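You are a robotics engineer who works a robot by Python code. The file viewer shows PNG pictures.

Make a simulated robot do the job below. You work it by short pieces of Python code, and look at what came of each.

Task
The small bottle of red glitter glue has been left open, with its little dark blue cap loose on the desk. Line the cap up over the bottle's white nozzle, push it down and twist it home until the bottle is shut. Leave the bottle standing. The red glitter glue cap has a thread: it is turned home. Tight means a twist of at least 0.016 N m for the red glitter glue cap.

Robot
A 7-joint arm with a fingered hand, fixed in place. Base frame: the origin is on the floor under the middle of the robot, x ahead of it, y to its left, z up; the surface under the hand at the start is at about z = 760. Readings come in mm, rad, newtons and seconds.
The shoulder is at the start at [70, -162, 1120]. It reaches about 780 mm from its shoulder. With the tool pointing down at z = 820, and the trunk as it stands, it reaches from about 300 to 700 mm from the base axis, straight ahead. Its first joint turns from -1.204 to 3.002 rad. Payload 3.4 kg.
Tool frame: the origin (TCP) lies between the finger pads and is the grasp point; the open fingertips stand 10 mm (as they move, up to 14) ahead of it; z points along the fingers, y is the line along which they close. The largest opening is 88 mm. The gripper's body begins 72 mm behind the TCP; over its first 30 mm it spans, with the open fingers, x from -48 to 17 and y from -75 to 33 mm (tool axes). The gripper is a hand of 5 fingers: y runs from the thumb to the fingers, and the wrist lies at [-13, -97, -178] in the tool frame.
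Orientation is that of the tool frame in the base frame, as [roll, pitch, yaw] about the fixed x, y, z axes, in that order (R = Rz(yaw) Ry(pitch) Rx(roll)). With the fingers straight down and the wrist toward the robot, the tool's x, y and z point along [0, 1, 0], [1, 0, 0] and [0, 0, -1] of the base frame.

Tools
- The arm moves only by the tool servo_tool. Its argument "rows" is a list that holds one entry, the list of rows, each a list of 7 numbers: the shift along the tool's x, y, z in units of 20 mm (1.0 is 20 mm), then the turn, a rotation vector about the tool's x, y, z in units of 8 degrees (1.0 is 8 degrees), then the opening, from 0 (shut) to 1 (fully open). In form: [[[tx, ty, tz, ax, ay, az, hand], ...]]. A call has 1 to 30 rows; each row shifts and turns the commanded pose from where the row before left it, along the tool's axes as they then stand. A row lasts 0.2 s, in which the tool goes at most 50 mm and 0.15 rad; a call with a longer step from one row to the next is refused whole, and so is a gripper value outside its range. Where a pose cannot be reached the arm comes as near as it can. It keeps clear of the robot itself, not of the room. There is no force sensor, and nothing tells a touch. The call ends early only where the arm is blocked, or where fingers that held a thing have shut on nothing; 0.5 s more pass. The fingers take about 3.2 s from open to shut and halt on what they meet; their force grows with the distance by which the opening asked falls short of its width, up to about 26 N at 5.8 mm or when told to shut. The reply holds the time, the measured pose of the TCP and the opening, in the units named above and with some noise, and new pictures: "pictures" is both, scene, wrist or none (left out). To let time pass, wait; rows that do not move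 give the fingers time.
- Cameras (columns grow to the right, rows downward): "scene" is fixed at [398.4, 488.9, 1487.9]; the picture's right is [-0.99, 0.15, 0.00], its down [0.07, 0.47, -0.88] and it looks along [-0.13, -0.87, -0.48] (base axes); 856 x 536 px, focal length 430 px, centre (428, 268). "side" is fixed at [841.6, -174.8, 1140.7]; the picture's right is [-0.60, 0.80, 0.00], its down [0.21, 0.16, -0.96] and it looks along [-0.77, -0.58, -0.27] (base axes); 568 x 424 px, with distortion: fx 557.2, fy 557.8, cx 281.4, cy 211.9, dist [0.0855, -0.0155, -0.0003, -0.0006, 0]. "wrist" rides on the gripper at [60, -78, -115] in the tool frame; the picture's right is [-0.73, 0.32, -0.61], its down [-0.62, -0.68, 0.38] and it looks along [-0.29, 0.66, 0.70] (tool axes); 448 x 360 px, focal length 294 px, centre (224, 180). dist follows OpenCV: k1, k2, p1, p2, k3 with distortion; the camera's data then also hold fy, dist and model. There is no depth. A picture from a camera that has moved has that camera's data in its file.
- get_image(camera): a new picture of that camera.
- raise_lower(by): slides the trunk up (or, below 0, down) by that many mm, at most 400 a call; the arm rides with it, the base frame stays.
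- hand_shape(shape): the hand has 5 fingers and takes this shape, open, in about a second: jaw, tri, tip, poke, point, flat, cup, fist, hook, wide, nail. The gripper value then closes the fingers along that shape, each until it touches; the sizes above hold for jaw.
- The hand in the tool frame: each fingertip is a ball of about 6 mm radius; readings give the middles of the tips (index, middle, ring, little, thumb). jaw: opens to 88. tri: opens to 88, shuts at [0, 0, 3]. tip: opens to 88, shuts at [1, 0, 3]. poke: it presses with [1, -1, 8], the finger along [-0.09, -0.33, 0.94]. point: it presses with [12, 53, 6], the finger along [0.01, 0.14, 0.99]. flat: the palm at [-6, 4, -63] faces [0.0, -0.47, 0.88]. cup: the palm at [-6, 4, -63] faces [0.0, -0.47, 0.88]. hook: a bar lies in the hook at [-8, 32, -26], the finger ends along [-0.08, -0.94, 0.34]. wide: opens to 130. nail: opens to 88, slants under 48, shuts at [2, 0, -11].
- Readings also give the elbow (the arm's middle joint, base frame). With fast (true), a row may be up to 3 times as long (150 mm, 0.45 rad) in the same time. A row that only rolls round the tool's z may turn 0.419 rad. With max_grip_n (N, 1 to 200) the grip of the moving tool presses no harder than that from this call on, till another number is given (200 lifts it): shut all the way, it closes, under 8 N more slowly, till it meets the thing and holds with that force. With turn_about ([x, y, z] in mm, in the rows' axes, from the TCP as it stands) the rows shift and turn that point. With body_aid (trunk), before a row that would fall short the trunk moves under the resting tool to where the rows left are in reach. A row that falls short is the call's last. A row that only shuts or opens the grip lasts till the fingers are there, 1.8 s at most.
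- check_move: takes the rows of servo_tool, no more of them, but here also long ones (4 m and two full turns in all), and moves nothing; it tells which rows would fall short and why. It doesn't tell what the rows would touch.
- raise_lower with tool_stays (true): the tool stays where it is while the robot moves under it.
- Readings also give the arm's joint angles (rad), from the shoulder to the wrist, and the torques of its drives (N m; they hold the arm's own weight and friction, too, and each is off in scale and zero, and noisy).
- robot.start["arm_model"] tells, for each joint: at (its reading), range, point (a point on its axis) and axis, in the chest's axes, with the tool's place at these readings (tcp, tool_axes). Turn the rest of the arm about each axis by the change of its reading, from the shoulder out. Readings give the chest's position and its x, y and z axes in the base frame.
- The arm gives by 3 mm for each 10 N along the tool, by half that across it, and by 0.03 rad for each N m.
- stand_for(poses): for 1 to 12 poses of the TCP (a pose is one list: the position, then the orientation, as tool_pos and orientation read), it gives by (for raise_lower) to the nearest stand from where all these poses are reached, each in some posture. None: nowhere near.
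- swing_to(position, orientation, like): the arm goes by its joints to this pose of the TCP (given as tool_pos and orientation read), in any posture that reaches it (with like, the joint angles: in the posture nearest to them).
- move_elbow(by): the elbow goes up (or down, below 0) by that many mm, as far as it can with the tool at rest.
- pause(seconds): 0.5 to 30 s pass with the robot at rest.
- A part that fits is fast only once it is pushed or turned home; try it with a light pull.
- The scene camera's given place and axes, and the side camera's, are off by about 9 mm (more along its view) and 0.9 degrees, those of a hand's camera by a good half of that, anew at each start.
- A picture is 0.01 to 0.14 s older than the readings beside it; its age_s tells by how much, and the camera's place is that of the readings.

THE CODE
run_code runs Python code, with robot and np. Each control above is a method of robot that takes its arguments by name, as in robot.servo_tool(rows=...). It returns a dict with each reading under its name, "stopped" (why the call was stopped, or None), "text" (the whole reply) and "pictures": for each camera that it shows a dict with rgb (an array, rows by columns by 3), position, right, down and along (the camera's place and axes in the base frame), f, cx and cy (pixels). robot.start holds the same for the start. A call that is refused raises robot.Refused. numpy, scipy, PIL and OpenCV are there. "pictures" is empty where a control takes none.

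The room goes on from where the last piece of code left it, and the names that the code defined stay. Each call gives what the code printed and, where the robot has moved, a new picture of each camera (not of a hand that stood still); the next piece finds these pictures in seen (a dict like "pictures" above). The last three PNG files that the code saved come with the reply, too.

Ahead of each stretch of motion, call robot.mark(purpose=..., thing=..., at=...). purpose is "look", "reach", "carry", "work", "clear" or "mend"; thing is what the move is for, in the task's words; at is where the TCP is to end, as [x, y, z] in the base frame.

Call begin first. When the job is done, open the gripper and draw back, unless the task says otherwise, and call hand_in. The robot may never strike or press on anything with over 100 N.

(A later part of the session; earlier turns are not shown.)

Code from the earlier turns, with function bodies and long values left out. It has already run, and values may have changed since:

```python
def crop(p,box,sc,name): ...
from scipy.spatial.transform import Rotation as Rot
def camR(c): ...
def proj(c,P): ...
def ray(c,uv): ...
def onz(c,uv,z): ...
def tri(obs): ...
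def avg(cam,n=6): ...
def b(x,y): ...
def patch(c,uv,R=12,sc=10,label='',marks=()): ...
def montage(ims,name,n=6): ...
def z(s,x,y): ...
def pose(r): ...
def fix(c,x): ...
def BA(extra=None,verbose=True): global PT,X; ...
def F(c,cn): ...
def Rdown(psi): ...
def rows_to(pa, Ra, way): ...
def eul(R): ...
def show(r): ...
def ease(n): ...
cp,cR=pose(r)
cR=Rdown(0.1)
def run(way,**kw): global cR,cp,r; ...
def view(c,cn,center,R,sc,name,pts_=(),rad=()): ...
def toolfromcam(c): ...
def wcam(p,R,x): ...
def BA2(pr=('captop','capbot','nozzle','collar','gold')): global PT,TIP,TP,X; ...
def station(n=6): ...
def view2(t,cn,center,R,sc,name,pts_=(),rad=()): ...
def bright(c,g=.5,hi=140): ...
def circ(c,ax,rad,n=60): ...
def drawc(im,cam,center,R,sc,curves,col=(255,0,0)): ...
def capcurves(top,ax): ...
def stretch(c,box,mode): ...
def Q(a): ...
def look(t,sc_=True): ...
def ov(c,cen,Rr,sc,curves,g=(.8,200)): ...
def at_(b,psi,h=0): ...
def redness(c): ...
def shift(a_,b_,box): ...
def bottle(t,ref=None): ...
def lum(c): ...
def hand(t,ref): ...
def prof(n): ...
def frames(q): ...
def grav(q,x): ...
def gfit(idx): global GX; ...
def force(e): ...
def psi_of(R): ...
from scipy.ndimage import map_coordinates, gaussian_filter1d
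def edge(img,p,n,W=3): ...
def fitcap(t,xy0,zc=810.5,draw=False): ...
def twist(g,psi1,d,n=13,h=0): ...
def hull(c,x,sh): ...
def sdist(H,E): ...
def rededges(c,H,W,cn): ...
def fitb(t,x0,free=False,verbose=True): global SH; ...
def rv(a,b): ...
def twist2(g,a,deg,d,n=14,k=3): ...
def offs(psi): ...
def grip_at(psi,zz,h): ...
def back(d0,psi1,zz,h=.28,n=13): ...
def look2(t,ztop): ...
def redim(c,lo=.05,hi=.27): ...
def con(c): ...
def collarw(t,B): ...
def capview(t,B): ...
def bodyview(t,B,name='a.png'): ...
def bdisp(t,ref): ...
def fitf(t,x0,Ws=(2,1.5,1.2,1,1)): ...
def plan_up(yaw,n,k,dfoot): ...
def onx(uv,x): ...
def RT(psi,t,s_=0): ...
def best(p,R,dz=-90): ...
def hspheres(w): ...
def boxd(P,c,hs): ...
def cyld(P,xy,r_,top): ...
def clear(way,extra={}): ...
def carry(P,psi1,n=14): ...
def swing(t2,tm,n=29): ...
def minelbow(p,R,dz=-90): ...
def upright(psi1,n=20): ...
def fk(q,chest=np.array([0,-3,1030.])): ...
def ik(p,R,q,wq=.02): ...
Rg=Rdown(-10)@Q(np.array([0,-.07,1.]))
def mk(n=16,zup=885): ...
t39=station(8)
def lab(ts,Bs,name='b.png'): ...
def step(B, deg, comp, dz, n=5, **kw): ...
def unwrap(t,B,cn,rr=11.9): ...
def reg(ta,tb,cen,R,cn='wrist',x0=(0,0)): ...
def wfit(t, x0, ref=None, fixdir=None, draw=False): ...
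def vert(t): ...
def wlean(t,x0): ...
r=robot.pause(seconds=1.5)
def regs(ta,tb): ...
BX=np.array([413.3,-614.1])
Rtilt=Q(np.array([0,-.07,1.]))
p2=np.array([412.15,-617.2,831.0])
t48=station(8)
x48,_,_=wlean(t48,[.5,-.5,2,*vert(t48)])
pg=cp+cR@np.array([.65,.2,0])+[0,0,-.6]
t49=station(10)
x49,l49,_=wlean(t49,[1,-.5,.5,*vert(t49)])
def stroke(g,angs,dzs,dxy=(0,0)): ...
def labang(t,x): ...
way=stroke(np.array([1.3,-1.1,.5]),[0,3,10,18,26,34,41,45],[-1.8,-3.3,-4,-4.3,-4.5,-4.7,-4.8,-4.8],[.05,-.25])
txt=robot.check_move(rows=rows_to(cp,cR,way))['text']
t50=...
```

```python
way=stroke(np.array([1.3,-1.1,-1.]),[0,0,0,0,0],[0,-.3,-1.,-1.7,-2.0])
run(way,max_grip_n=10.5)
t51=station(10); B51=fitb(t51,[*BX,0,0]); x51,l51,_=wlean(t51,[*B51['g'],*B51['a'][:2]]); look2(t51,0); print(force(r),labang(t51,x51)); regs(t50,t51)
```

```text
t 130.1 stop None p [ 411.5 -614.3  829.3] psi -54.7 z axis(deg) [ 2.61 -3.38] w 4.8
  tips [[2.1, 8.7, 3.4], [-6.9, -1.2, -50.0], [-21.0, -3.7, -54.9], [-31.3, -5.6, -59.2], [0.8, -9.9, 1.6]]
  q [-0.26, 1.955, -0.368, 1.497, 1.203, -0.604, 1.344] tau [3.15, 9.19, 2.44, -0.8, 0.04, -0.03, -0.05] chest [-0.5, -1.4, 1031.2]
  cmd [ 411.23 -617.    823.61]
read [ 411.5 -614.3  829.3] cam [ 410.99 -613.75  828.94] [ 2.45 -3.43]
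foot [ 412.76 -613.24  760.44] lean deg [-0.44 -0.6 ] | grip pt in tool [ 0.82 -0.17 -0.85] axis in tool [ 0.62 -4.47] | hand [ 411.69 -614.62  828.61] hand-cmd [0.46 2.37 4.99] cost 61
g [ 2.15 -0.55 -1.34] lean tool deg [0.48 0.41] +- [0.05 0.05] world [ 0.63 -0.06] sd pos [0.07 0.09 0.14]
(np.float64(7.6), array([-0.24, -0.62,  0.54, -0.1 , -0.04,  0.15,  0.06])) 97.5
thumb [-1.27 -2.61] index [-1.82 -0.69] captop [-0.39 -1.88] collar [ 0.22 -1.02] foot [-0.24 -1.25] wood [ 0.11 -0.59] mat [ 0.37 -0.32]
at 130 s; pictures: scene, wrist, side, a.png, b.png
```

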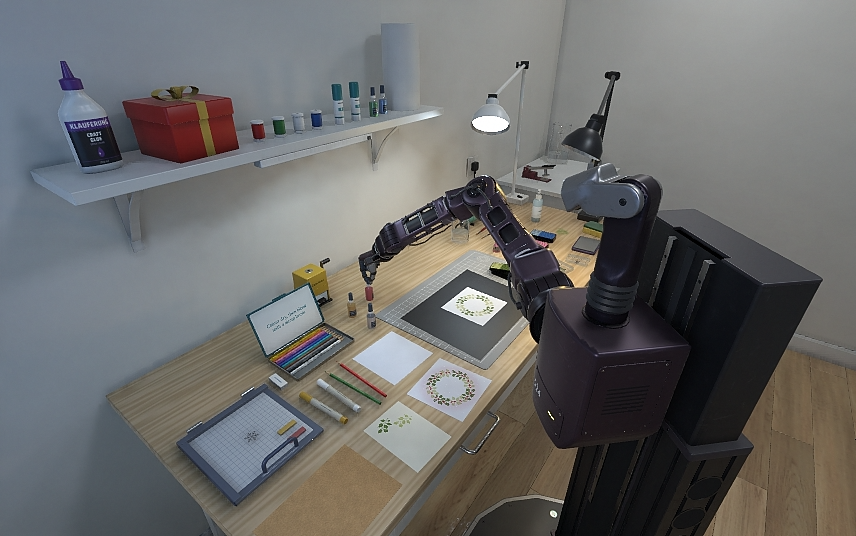

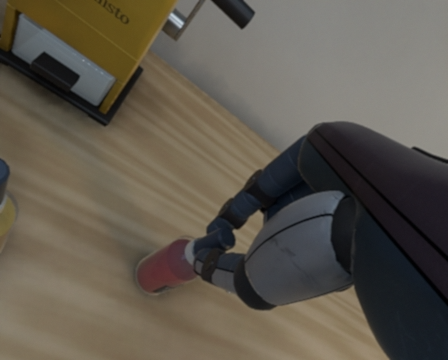

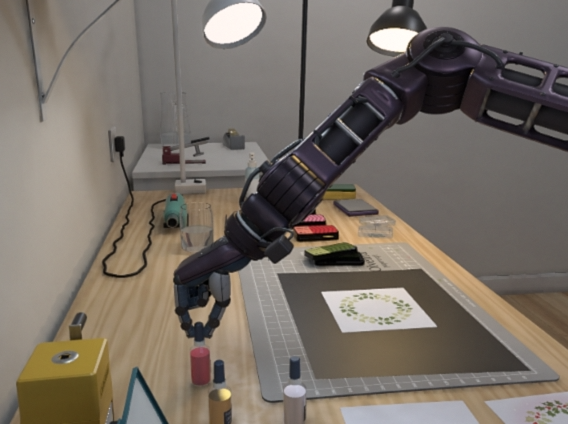

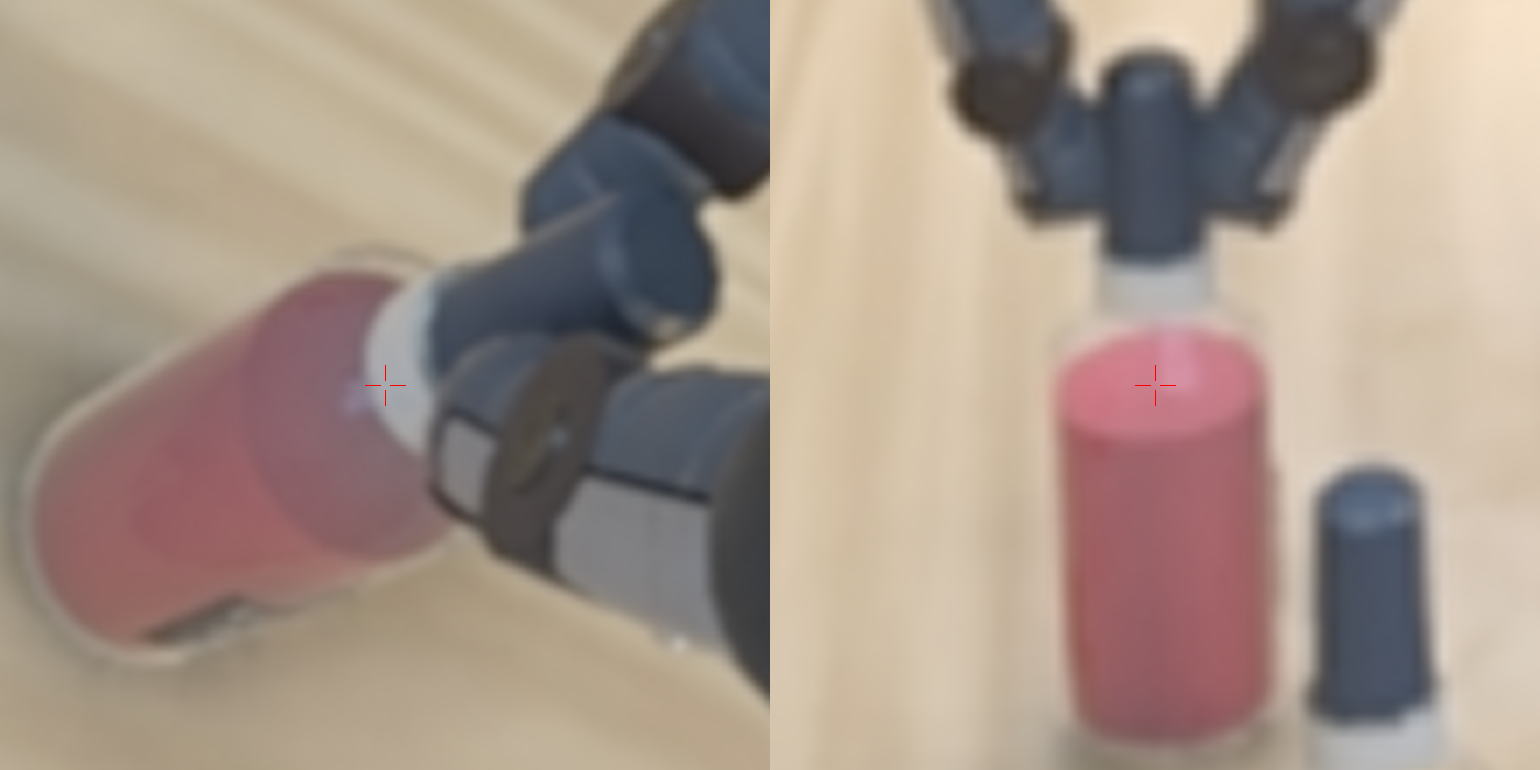

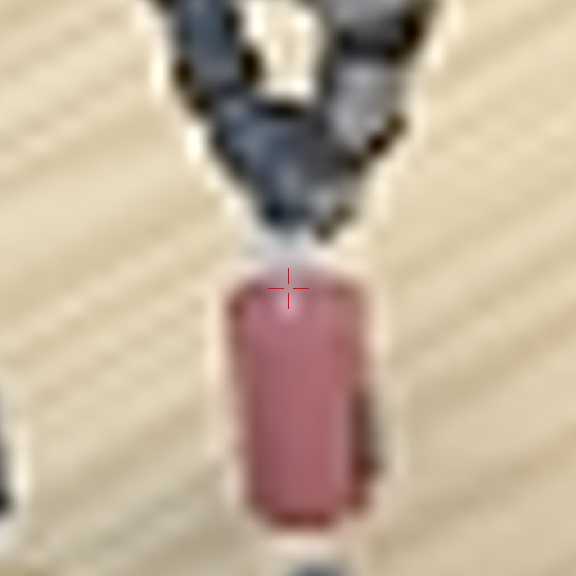

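```python
way=stroke(np.array([2.0,-.6,-1.3]),[0,2,9,17,25,30],[0,-.2,-.4,-.6,-.7,-.7],[-.85,-.05])
txt=robot.check_move(rows=rows_to(cp,cR,way))['text']; print(txt)
if txt.startswith('every'):
    run(way)
    t52=station(10); B52=fitb(t52,[*BX,0,0]); x52,l52,_=wlean(t52,[*x51[:3],*B52['a'][:2]]); look2(t52,0); print(force(r),labang(t52,x52)); regs(t51,t52)
```

```text
every row is in reach
fingertips at the last pose, as now bent (base frame): [[412.0, -624.0, 820.0], [402.0, -610.0, 873.0], [388.0, -608.0, 878.0], [378.0, -608.0, 882.0], [410.0, -605.0, 820.0]]
t 132.0 stop None p [ 410.2 -614.8  826.9] psi -84.9 z axis(deg) [ 0.43 -4.13] w 4.4
  tips [[0.6, 7.7, 3.8], [-6.9, -1.2, -50.0], [-21.0, -3.7, -54.9], [-31.3, -5.6, -59.2], [0.3, -9.9, 2.6]]
  q [-0.59, 2.03, -0.061, 1.429, 1.262, -0.979, 1.801] tau [4.37, 7.86, 2.29, -0.77, 0.45, 0.04, -0.11] chest [-0.4, -1.3, 1030.8]
  cmd [ 409.69 -616.19  822.91]
read [ 410.2 -614.8  826.9] cam [ 410.31 -614.63  827.65] [ 0.42 -4.28]
foot [ 411.32 -613.42  760.51] lean deg [-0.81 -0.65] | grip pt in tool [ 0.3   0.32 -2.54] axis in tool [ 0.82 -4.8 ] | hand [ 410.03 -614.09  826.95] hand-cmd [0.34 2.1  4.04] cost 74
g [ 1.54 -0.97 -2.57] lean tool deg [ 0.35 -0.37] +- [0.05 0.06] world [0.32 0.4 ] sd pos [0.08 0.1  0.15]
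(np.float64(8.4), array([-0.38,  0.25,  0.46, -0.16,  0.17,  0.06,  0.01])) 102.25
thumb [0.76 1.12] index [2.32 1.7 ] captop [2.31 0.74] collar [1.84 0.51] foot [ 2.76 -0.11] wood [-42.    17.53] mat [2.88 2.6 ]
at 132 s; pictures: scene, wrist, side, a.png, b.png
```

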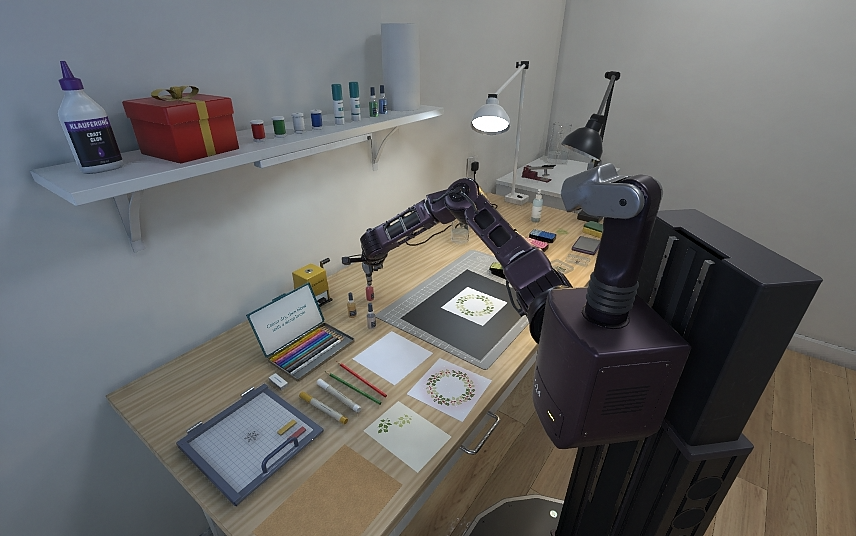

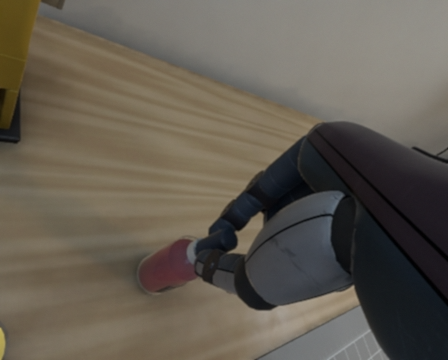

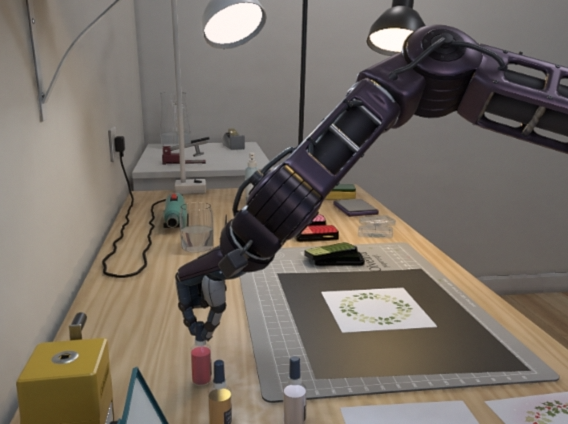

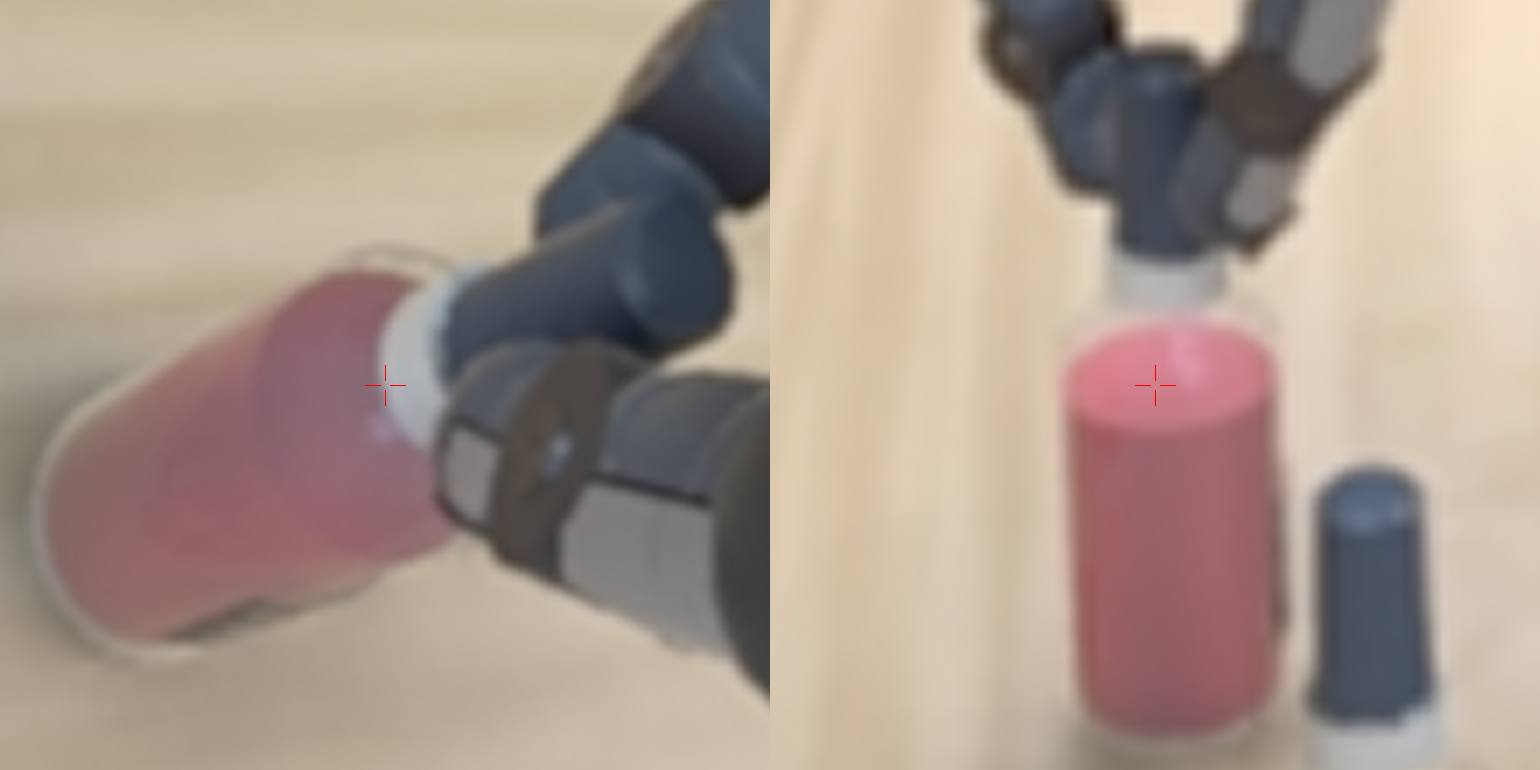

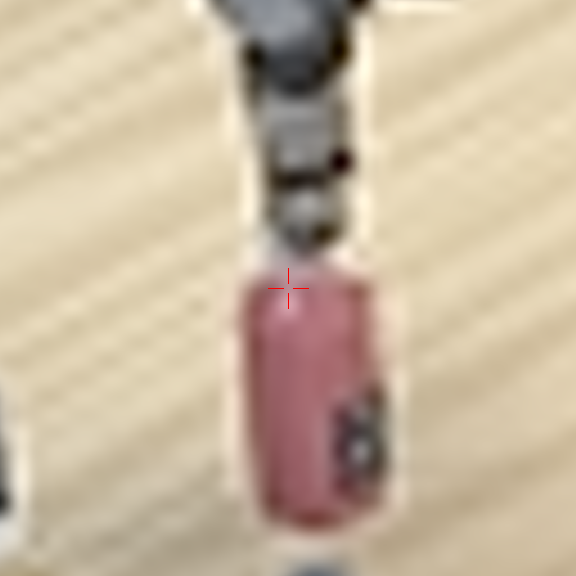

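```python
way=stroke(np.array([1.5,-.9,-2.5]),[0,5,12,18,23,27,28.5],[0,-.3,-.5,-.5,2.2,4.4,4.8],[-.55,-.45])
way[0]=(cp+[-.55,-.45,0],cR,0)
txt=robot.check_move(rows=rows_to(cp,cR,way))['text']; print(txt,clear(way))
if txt.startswith('every'):
    run(way)
    t53=station(10); B53=fitb(t53,[*B52['foot'][:2],0,0]); x53,l53,_=wlean(t53,[*x52[:3],*B53['a'][:2]]); look2(t53,0); print(force(r),labang(t53,x53)); regs(t52,t53)
```

```text
every row is in reach
fingertips at the last pose, as now bent (base frame): [[406.0, -622.0, 824.0], [404.0, -607.0, 878.0], [392.0, -598.0, 882.0], [384.0, -593.0, 886.0], [412.0, -605.0, 825.0]] {'gold': 42, 'silver': 78, 'sharp': 75, 'crank': 90, 'lid': 54, 'wall': 150, 'desk': 62, 'ink': 346}
t 133.8 stop None p [ 408.6 -614.4  827.9] psi -113.4 z axis(deg) [-1.57 -3.78] w 5.0
  tips [[2.8, 8.1, 3.4], [-6.9, -1.2, -50.0], [-21.0, -3.7, -54.9], [-31.3, -5.6, -59.2], [2.1, -10.1, 3.2]]
  q [-0.888, 2.176, 0.094, 1.173, 1.597, -1.211, 2.016] tau [9.15, 7.57, 2.13, -2.11, -0.27, 0.01, -0.06] chest [-0.5, -2.4, 1031.1]
  cmd [ 408.74 -615.83  827.71]
read [ 408.6 -614.4  827.9] cam [ 409.71 -614.62  829.1 ] [-1.5  -3.77]
foot [ 412.57 -615.62  760.53] lean deg [-1.13 -0.32] | grip pt in tool [ 2.85  0.42 -1.15] axis in tool [ 0.83 -4.82] | hand [ 408.72 -614.57  828.35] hand-cmd [-0.02  1.26  0.63] cost 87
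g [ 3.69 -1.02 -0.64] lean tool deg [ 0.02 -0.45] +- [0.06 0.07] world [0.19 0.4 ] sd pos [0.09 0.12 0.18]
(np.float64(2.0), array([ 0.24,  0.35, -0.11,  0.27,  0.  ,  0.19,  0.01])) 94.75
thumb [-3.76 -1.67] index [-2.66 -1.84] captop [8.   2.63] collar [-5.   -2.03] foot [-4.52 -1.98] wood [-20.74  11.61] mat [-1.58  2.6 ]
at 134 s; pictures: scene, wrist, side, a.png, b.png
```

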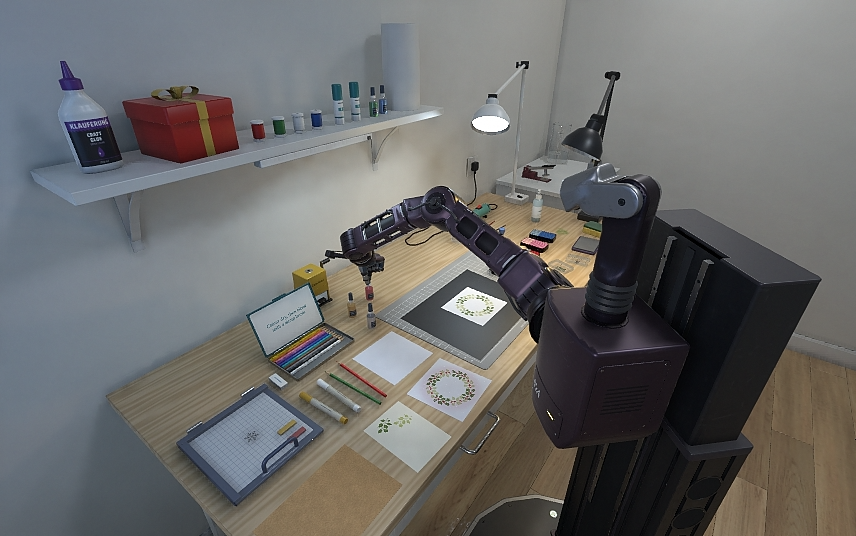

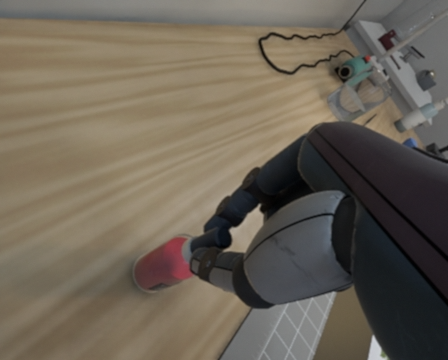

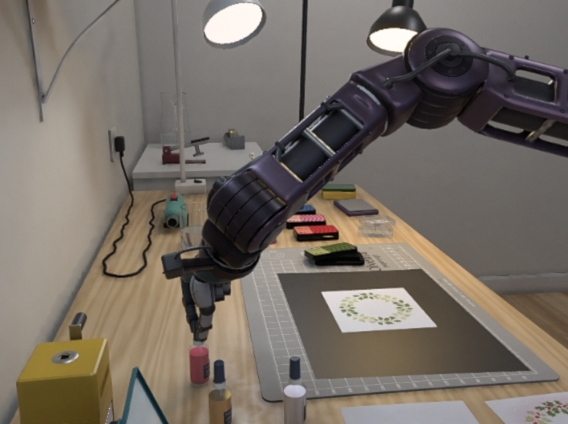

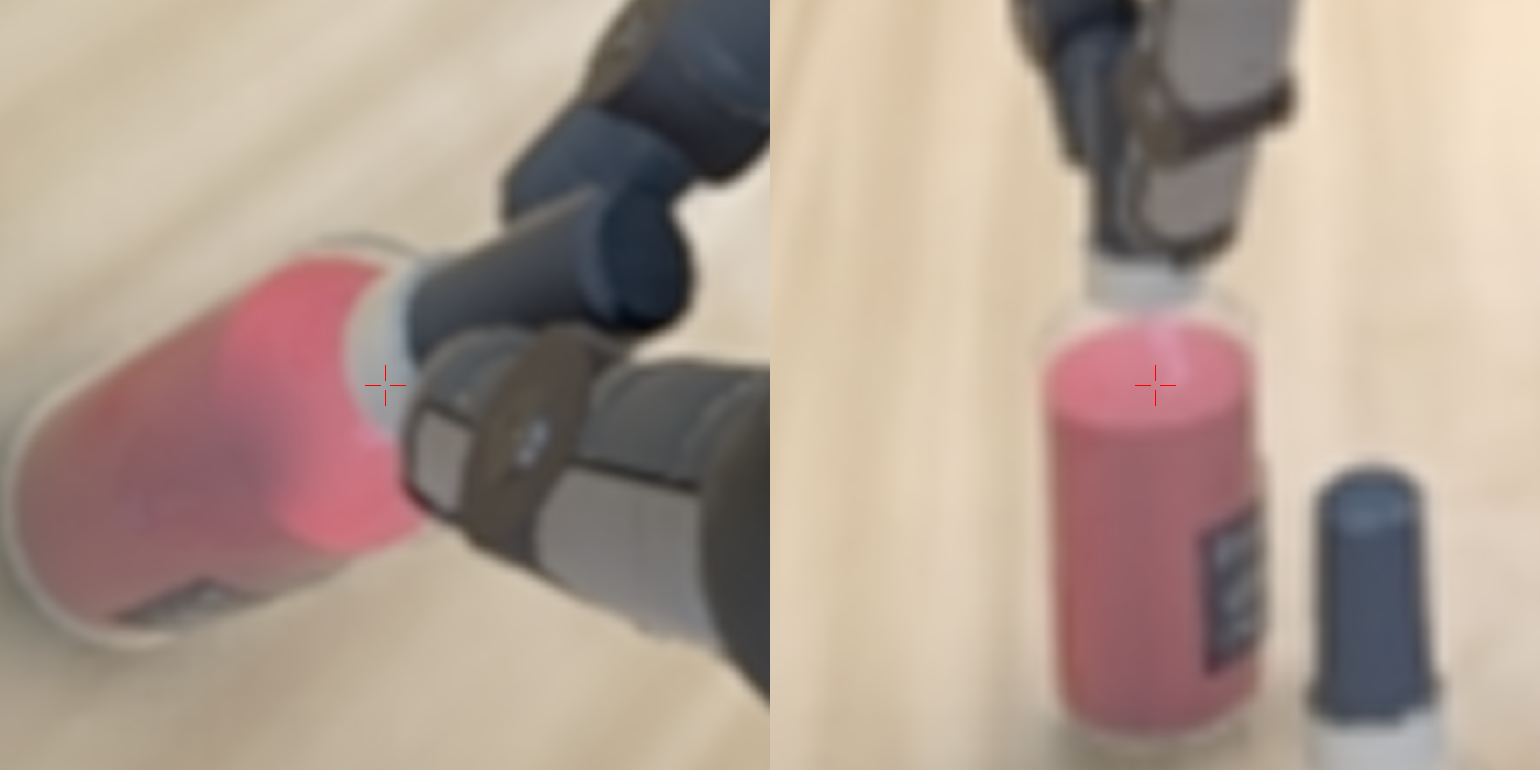

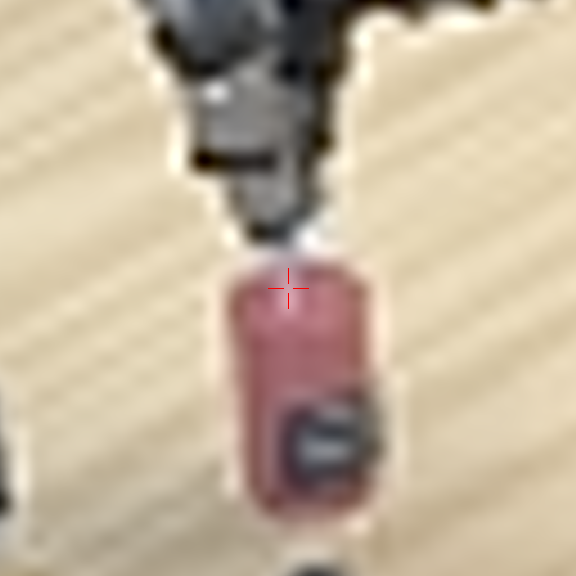

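```python
way=stroke(np.array([3.4,-1.,-.6]),[0,-3,-11,-19,-27,-35,-43,-48,-48,-48,-48,-48],[3,3.8,3.8,3.8,3.8,3.8,3.8,3.2,1.,-2.2,-5,-6.2])
txt=robot.check_move(rows=rows_to(cp,cR,way))['text']; print(txt,way[-1][0])
if txt.startswith('every'):
    robot.mark(purpose='work',thing='dark blue cap: press and twist it tight',at=[float(x) for x in way[-1][0]])
    run(way)
    t54=station(10); B54=fitb(t54,[*B53['foot'][:2],0,0]); x54,l54,_=wlean(t54,[*B54['g'],*B54['a'][:2]]); look2(t54,0); print(force(r),labang(t54,x54)); regs(t53,t54)
```

```text
every row is in reach
fingertips at the last pose, as now bent (base frame): [[417.0, -623.0, 818.0], [401.0, -616.0, 872.0], [387.0, -618.0, 876.0], [378.0, -621.0, 880.0], [408.0, -607.0, 818.0]] [ 409.61 -618.59  821.51]
t 136.8 stop None p [ 410.6 -616.6  825. ] psi -65.5 z axis(deg) [ 1.85 -3.79] w 7.3
  tips [[0.5, 9.1, 2.7], [-6.9, -1.2, -50.0], [-21.0, -3.7, -54.9], [-31.3, -5.6, -59.2], [3.5, -9.3, 1.5]]
  q [-0.36, 1.96, -0.255, 1.491, 1.169, -0.756, 1.534] tau [3.41, 8.37, 1.63, -0.52, 0.3, -0.12, -0.17] chest [-0.2, -2.2, 1028.4]
  cmd [ 409.61 -618.59  821.51]
read [ 410.6 -616.6  825. ] cam [ 411.88 -616.33  826.63] [ 1.89 -3.84]
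foot [ 415.77 -616.59  760.64] lean deg [-1.71  0.58] | grip pt in tool [ 3.44  0.12 -4.17] axis in tool [ 1.2  -3.01] | hand [ 410.66 -617.49  825.47] hand-cmd [1.05 1.1  3.96] cost 35
g [ 4.63 -0.63 -4.43] lean tool deg [-0.16 -1.41] +- [0.09 0.09] world [-0.73  1.21] sd pos [0.12 0.16 0.25]
(np.float64(9.3), array([ 0.16, -0.25,  0.09, -0.17,  0.04,  0.03, -0.04])) 72.5
thumb [-1.83 -2.65] index [5.55 1.36] captop [ 3.59 -2.88] collar [ 3.06 -4.65] foot [-1.65 -1.94] wood [49.89 22.46] mat [-13.96   4.  ]
at 137 s; pictures: scene, wrist, side, a.png, b.png
```

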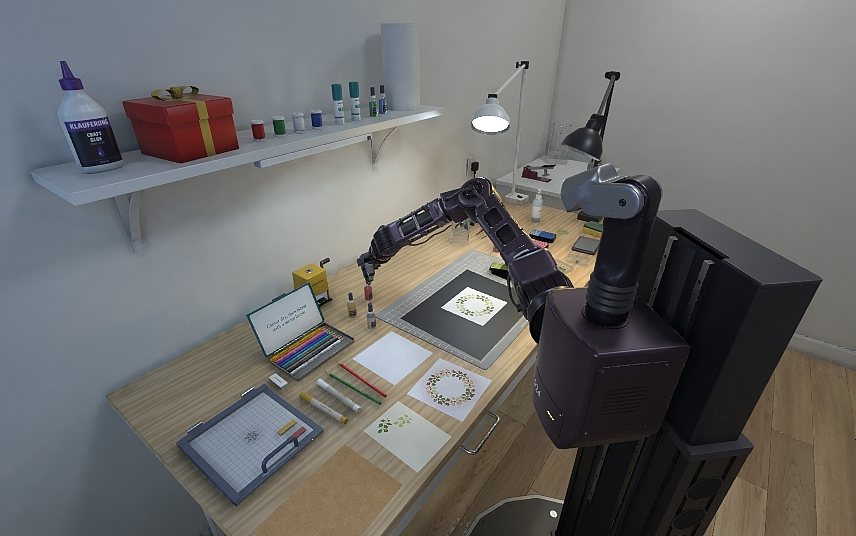

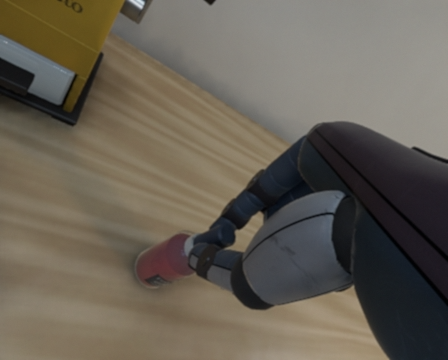

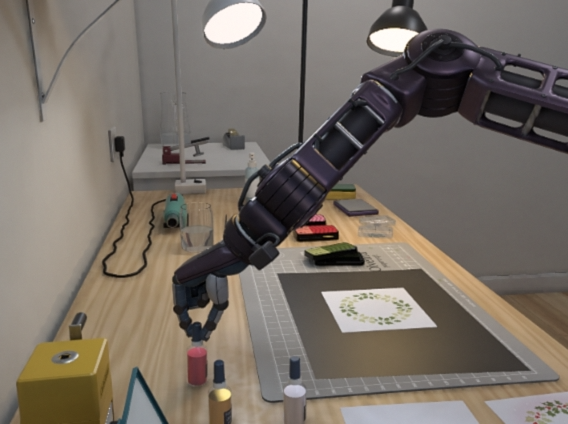

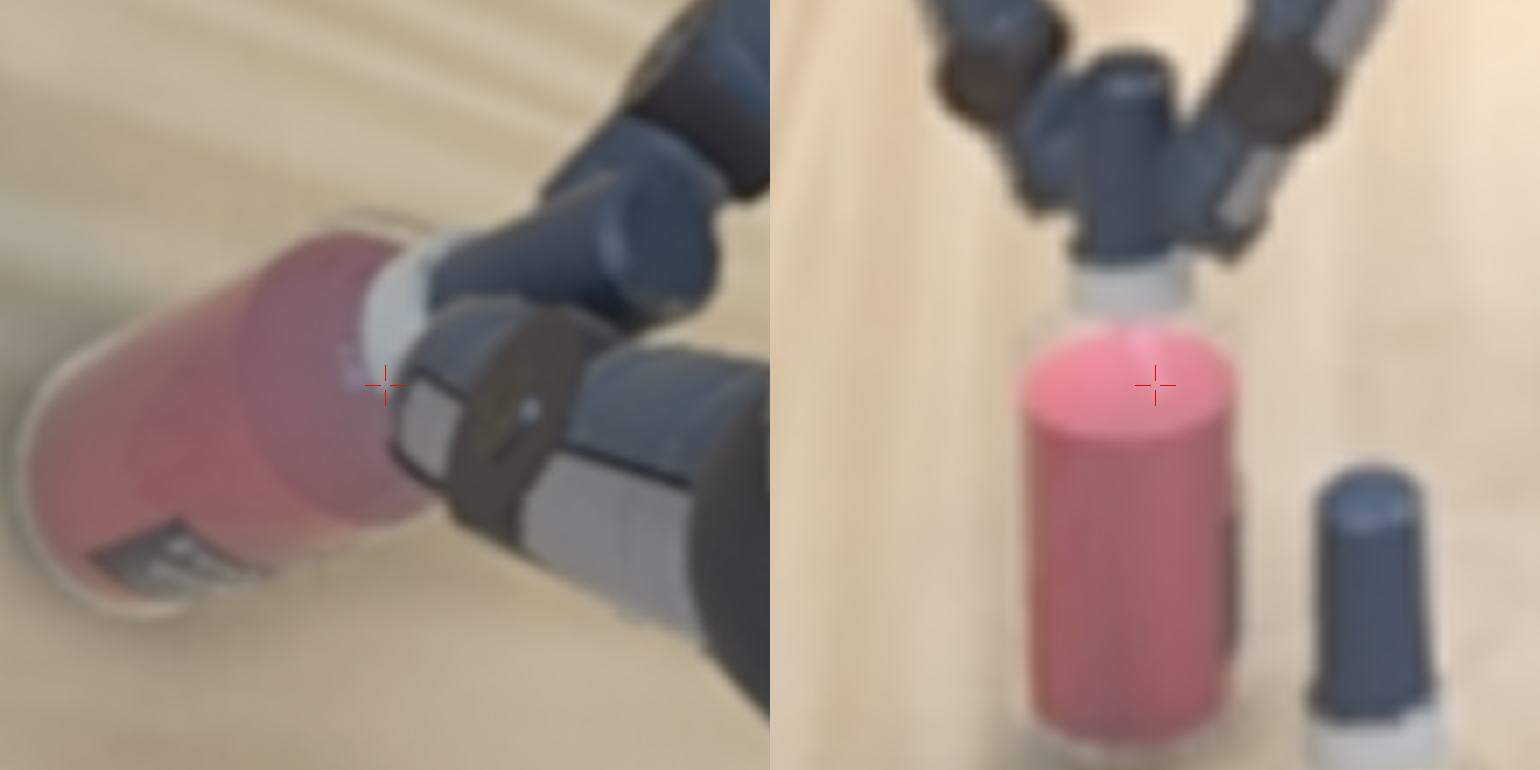

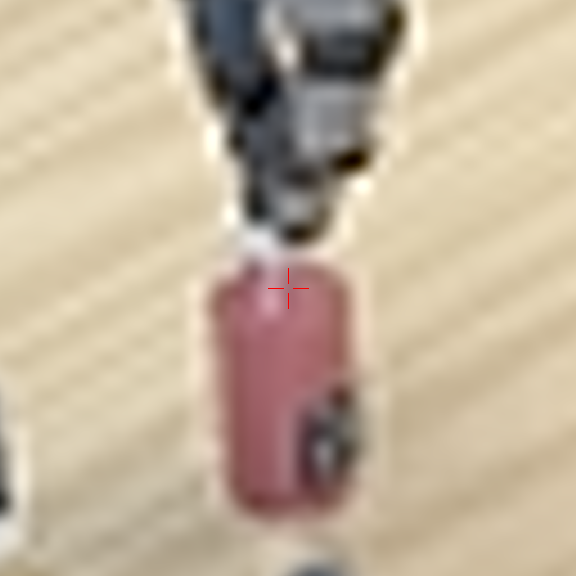

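```python
c0=cp.copy()
robot.mark(purpose='mend',thing='dark blue cap: it is slipping in the pinch, let go',at=[float(x) for x in c0+[.6,-1.2,5.3]])
run([(c0+[.3,-.6,2.5],cR,0),(c0+[.6,-1.2,5.3],cR,0),(c0+[.6,-1.2,5.3],cR,.27)],max_grip_n=7)
t55=station(10); B55=fitb(t55,[*B54['foot'][:2],0,0]); x55,l55,_=wlean(t55,[*B55['g'],*vert(t55)]); fitcap(t55,B55['foot'][:2]); look2(t55,0); print(force(r),labang(t55,x55))
```

```text
t 138.5 stop None p [ 411.6 -617.5  827.4] psi -65.6 z axis(deg) [ 1.62 -3.58] w 24.0
  tips [[0.2, 17.6, 4.3], [-6.3, -3.3, -41.1], [-21.0, -4.8, -47.6], [-30.6, -7.9, -53.3], [-0.3, -18.2, 1.1]]
  q [-0.353, 1.962, -0.258, 1.489, 1.182, -0.759, 1.522] tau [6.25, 13.04, 4.02, -2.13, -0.36, 0.01, -0.02] chest [0.3, -3.3, 1030.7]
  cmd [ 410.21 -619.79  826.81]
read [ 411.6 -617.5  827.4] cam [ 410.05 -617.74  827.2 ] [ 1.52 -3.77]
foot [ 414.37 -614.38  760.42] lean deg [-0.31 -0.44] | grip pt in tool [ 4.55 -0.91 -2.27] axis in tool [ 0.55 -4.26] | hand [ 410.29 -617.76  827.23] hand-cmd [0.08 2.03 0.41] cost 78
g [ 5.32 -1.74 -3.22] lean tool deg [0.11 0.07] +- [0.08 0.09] world [ 0.13 -0.01] sd pos [0.11 0.14 0.23]
fit [ 414.52 -614.28  817.23  838.16    6.9     5.97    4.3 ] rms 0.11 tool [  4.73  -0.75 -10.94]
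(np.float64(-0.3), array([-0.27,  0.3 ,  0.03,  0.09,  0.05,  0.02,  0.03])) 87.0
at 139 s; pictures: scene, wrist, side, a.png, b.png
```

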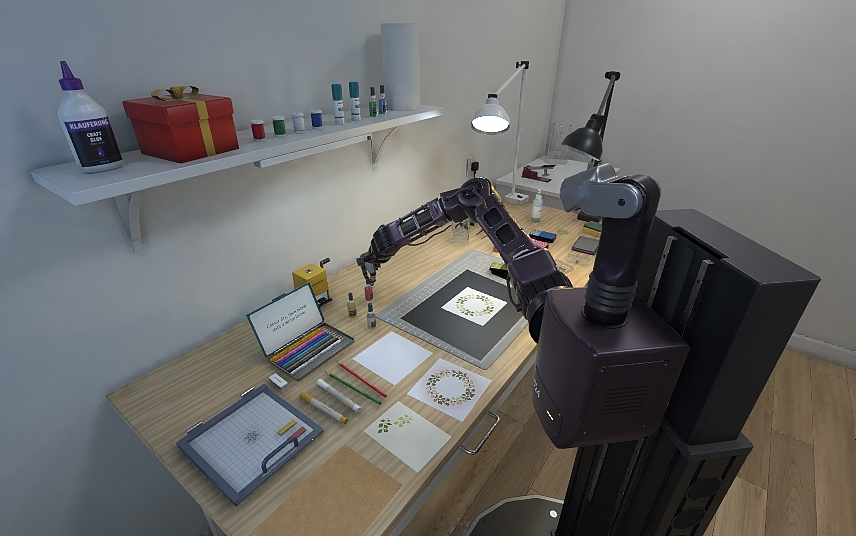

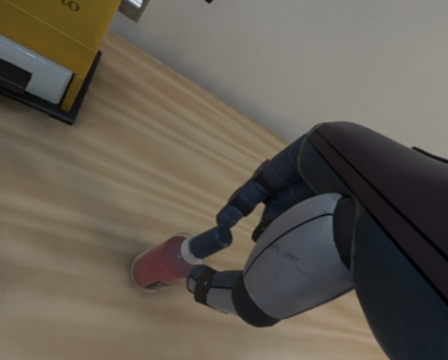

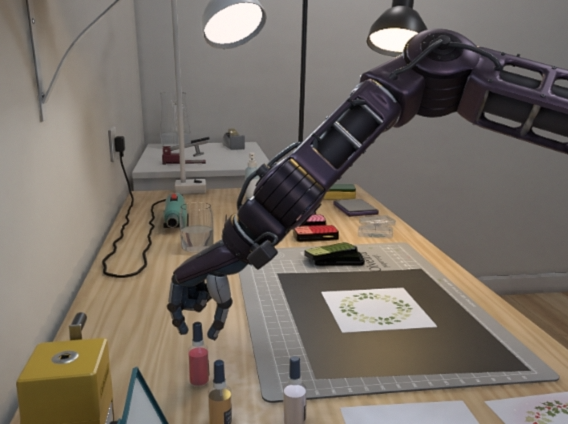

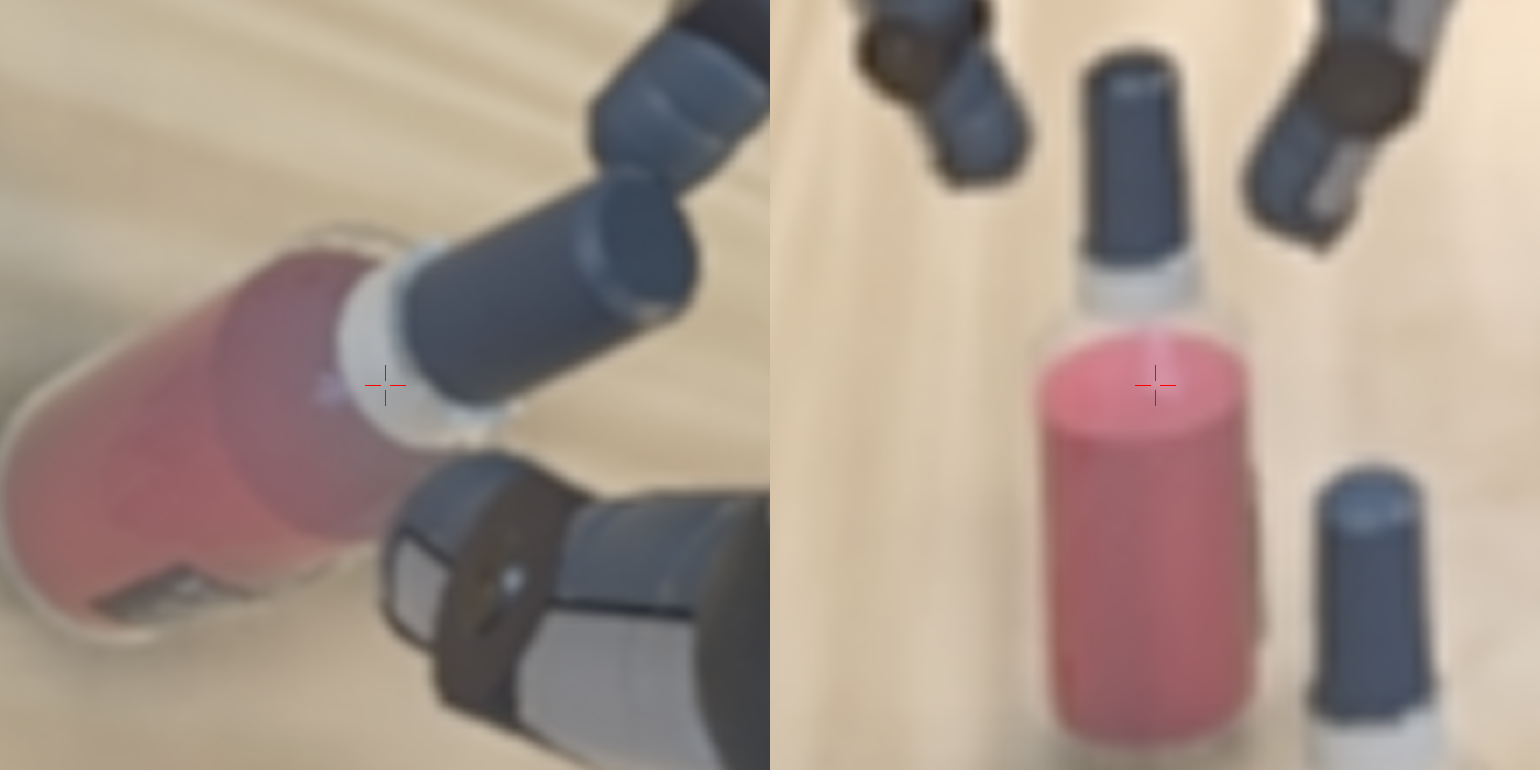

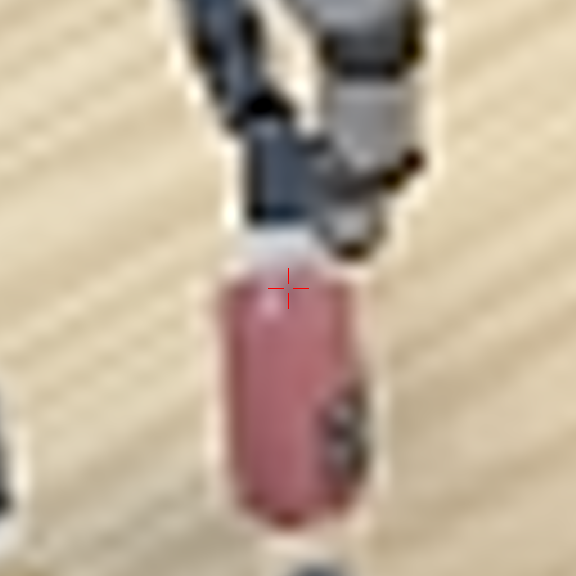

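```python
BX=np.array([414.45,-614.3]); p1=np.array([413.6,-616.2,851.])
way=[]
for u,z,h in[(.1,836,.27),(.35,848,.27),(.65,852,.15),(.9,852,0),(1,851.5,0),(1,851,0)]:
    way.append((np.r_[cp[:2]+(p1[:2]-cp[:2])*u,z],Rdown(-65.5+20.5*u)@Rtilt,h))
way+= [way[-1]]*4
txt=robot.check_move(rows=rows_to(cp,cR,way))['text']; print(txt)
if txt.startswith('every'):
    robot.mark(purpose='reach',thing='top of the dark blue cap',at=[413.6,-616.2,846.])
    run(way,max_grip_n=7)
    t56=station(10); B56=fitb(t56,[*BX,0,0]); fitcap(t56,BX); B56['lean']=np.zeros(2); capview(t56,B56); print(force(r))
```

```text
every row is in reach
fingertips at the last pose, as now bent (base frame): [[426.0, -627.0, 848.0], [404.0, -615.0, 892.0], [393.0, -623.0, 899.0], [384.0, -629.0, 904.0], [400.0, -601.0, 848.0]]
t 140.9 stop None p [ 413.7 -614.1  850.6] psi -44.8 z axis(deg) [ 2.7  -2.93] w 0.0
  tips [[1.9, 2.6, 3.3], [-7.0, -2.9, -44.4], [-21.2, -6.3, -50.5], [-31.8, -5.7, -55.1], [0.2, -5.9, 2.6]]
  q [-0.119, 1.965, -0.454, 1.48, 1.396, -0.527, 0.99] tau [5.57, 13.82, 4.19, -2.28, -0.23, 0.26, -0.03] chest [0.2, -3.3, 1031.0]
  cmd [ 413.6 -616.2  851. ]
read [ 413.7 -614.1  850.6] cam [ 413.95 -614.05  851.15] [ 2.7  -3.08]
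foot [ 414.56 -614.1   760.54] lean deg [-0.68 -0.98] | grip pt in tool [-0.79 -1.13 20.96] axis in tool [ 1.4  -4.25] | hand [ 414.11 -614.42  850.52] hand-cmd [ 0.51  1.78 -0.48] cost 59
fit [ 413.82 -613.96  817.46  837.9     6.9     5.92    4.3 ] rms 0.1 tool [ 0.13 -1.   12.94]
top in tool [ 0.59 -0.82 12.95] bottom [ 0.67 -2.23 32.9 ]
(np.float64(-0.3), array([-0.04,  0.09, -0.07, -0.01,  0.03,  0.01,  0.02]))
at 141 s; pictures: scene, wrist, side, a.png, b.png, c.png
```

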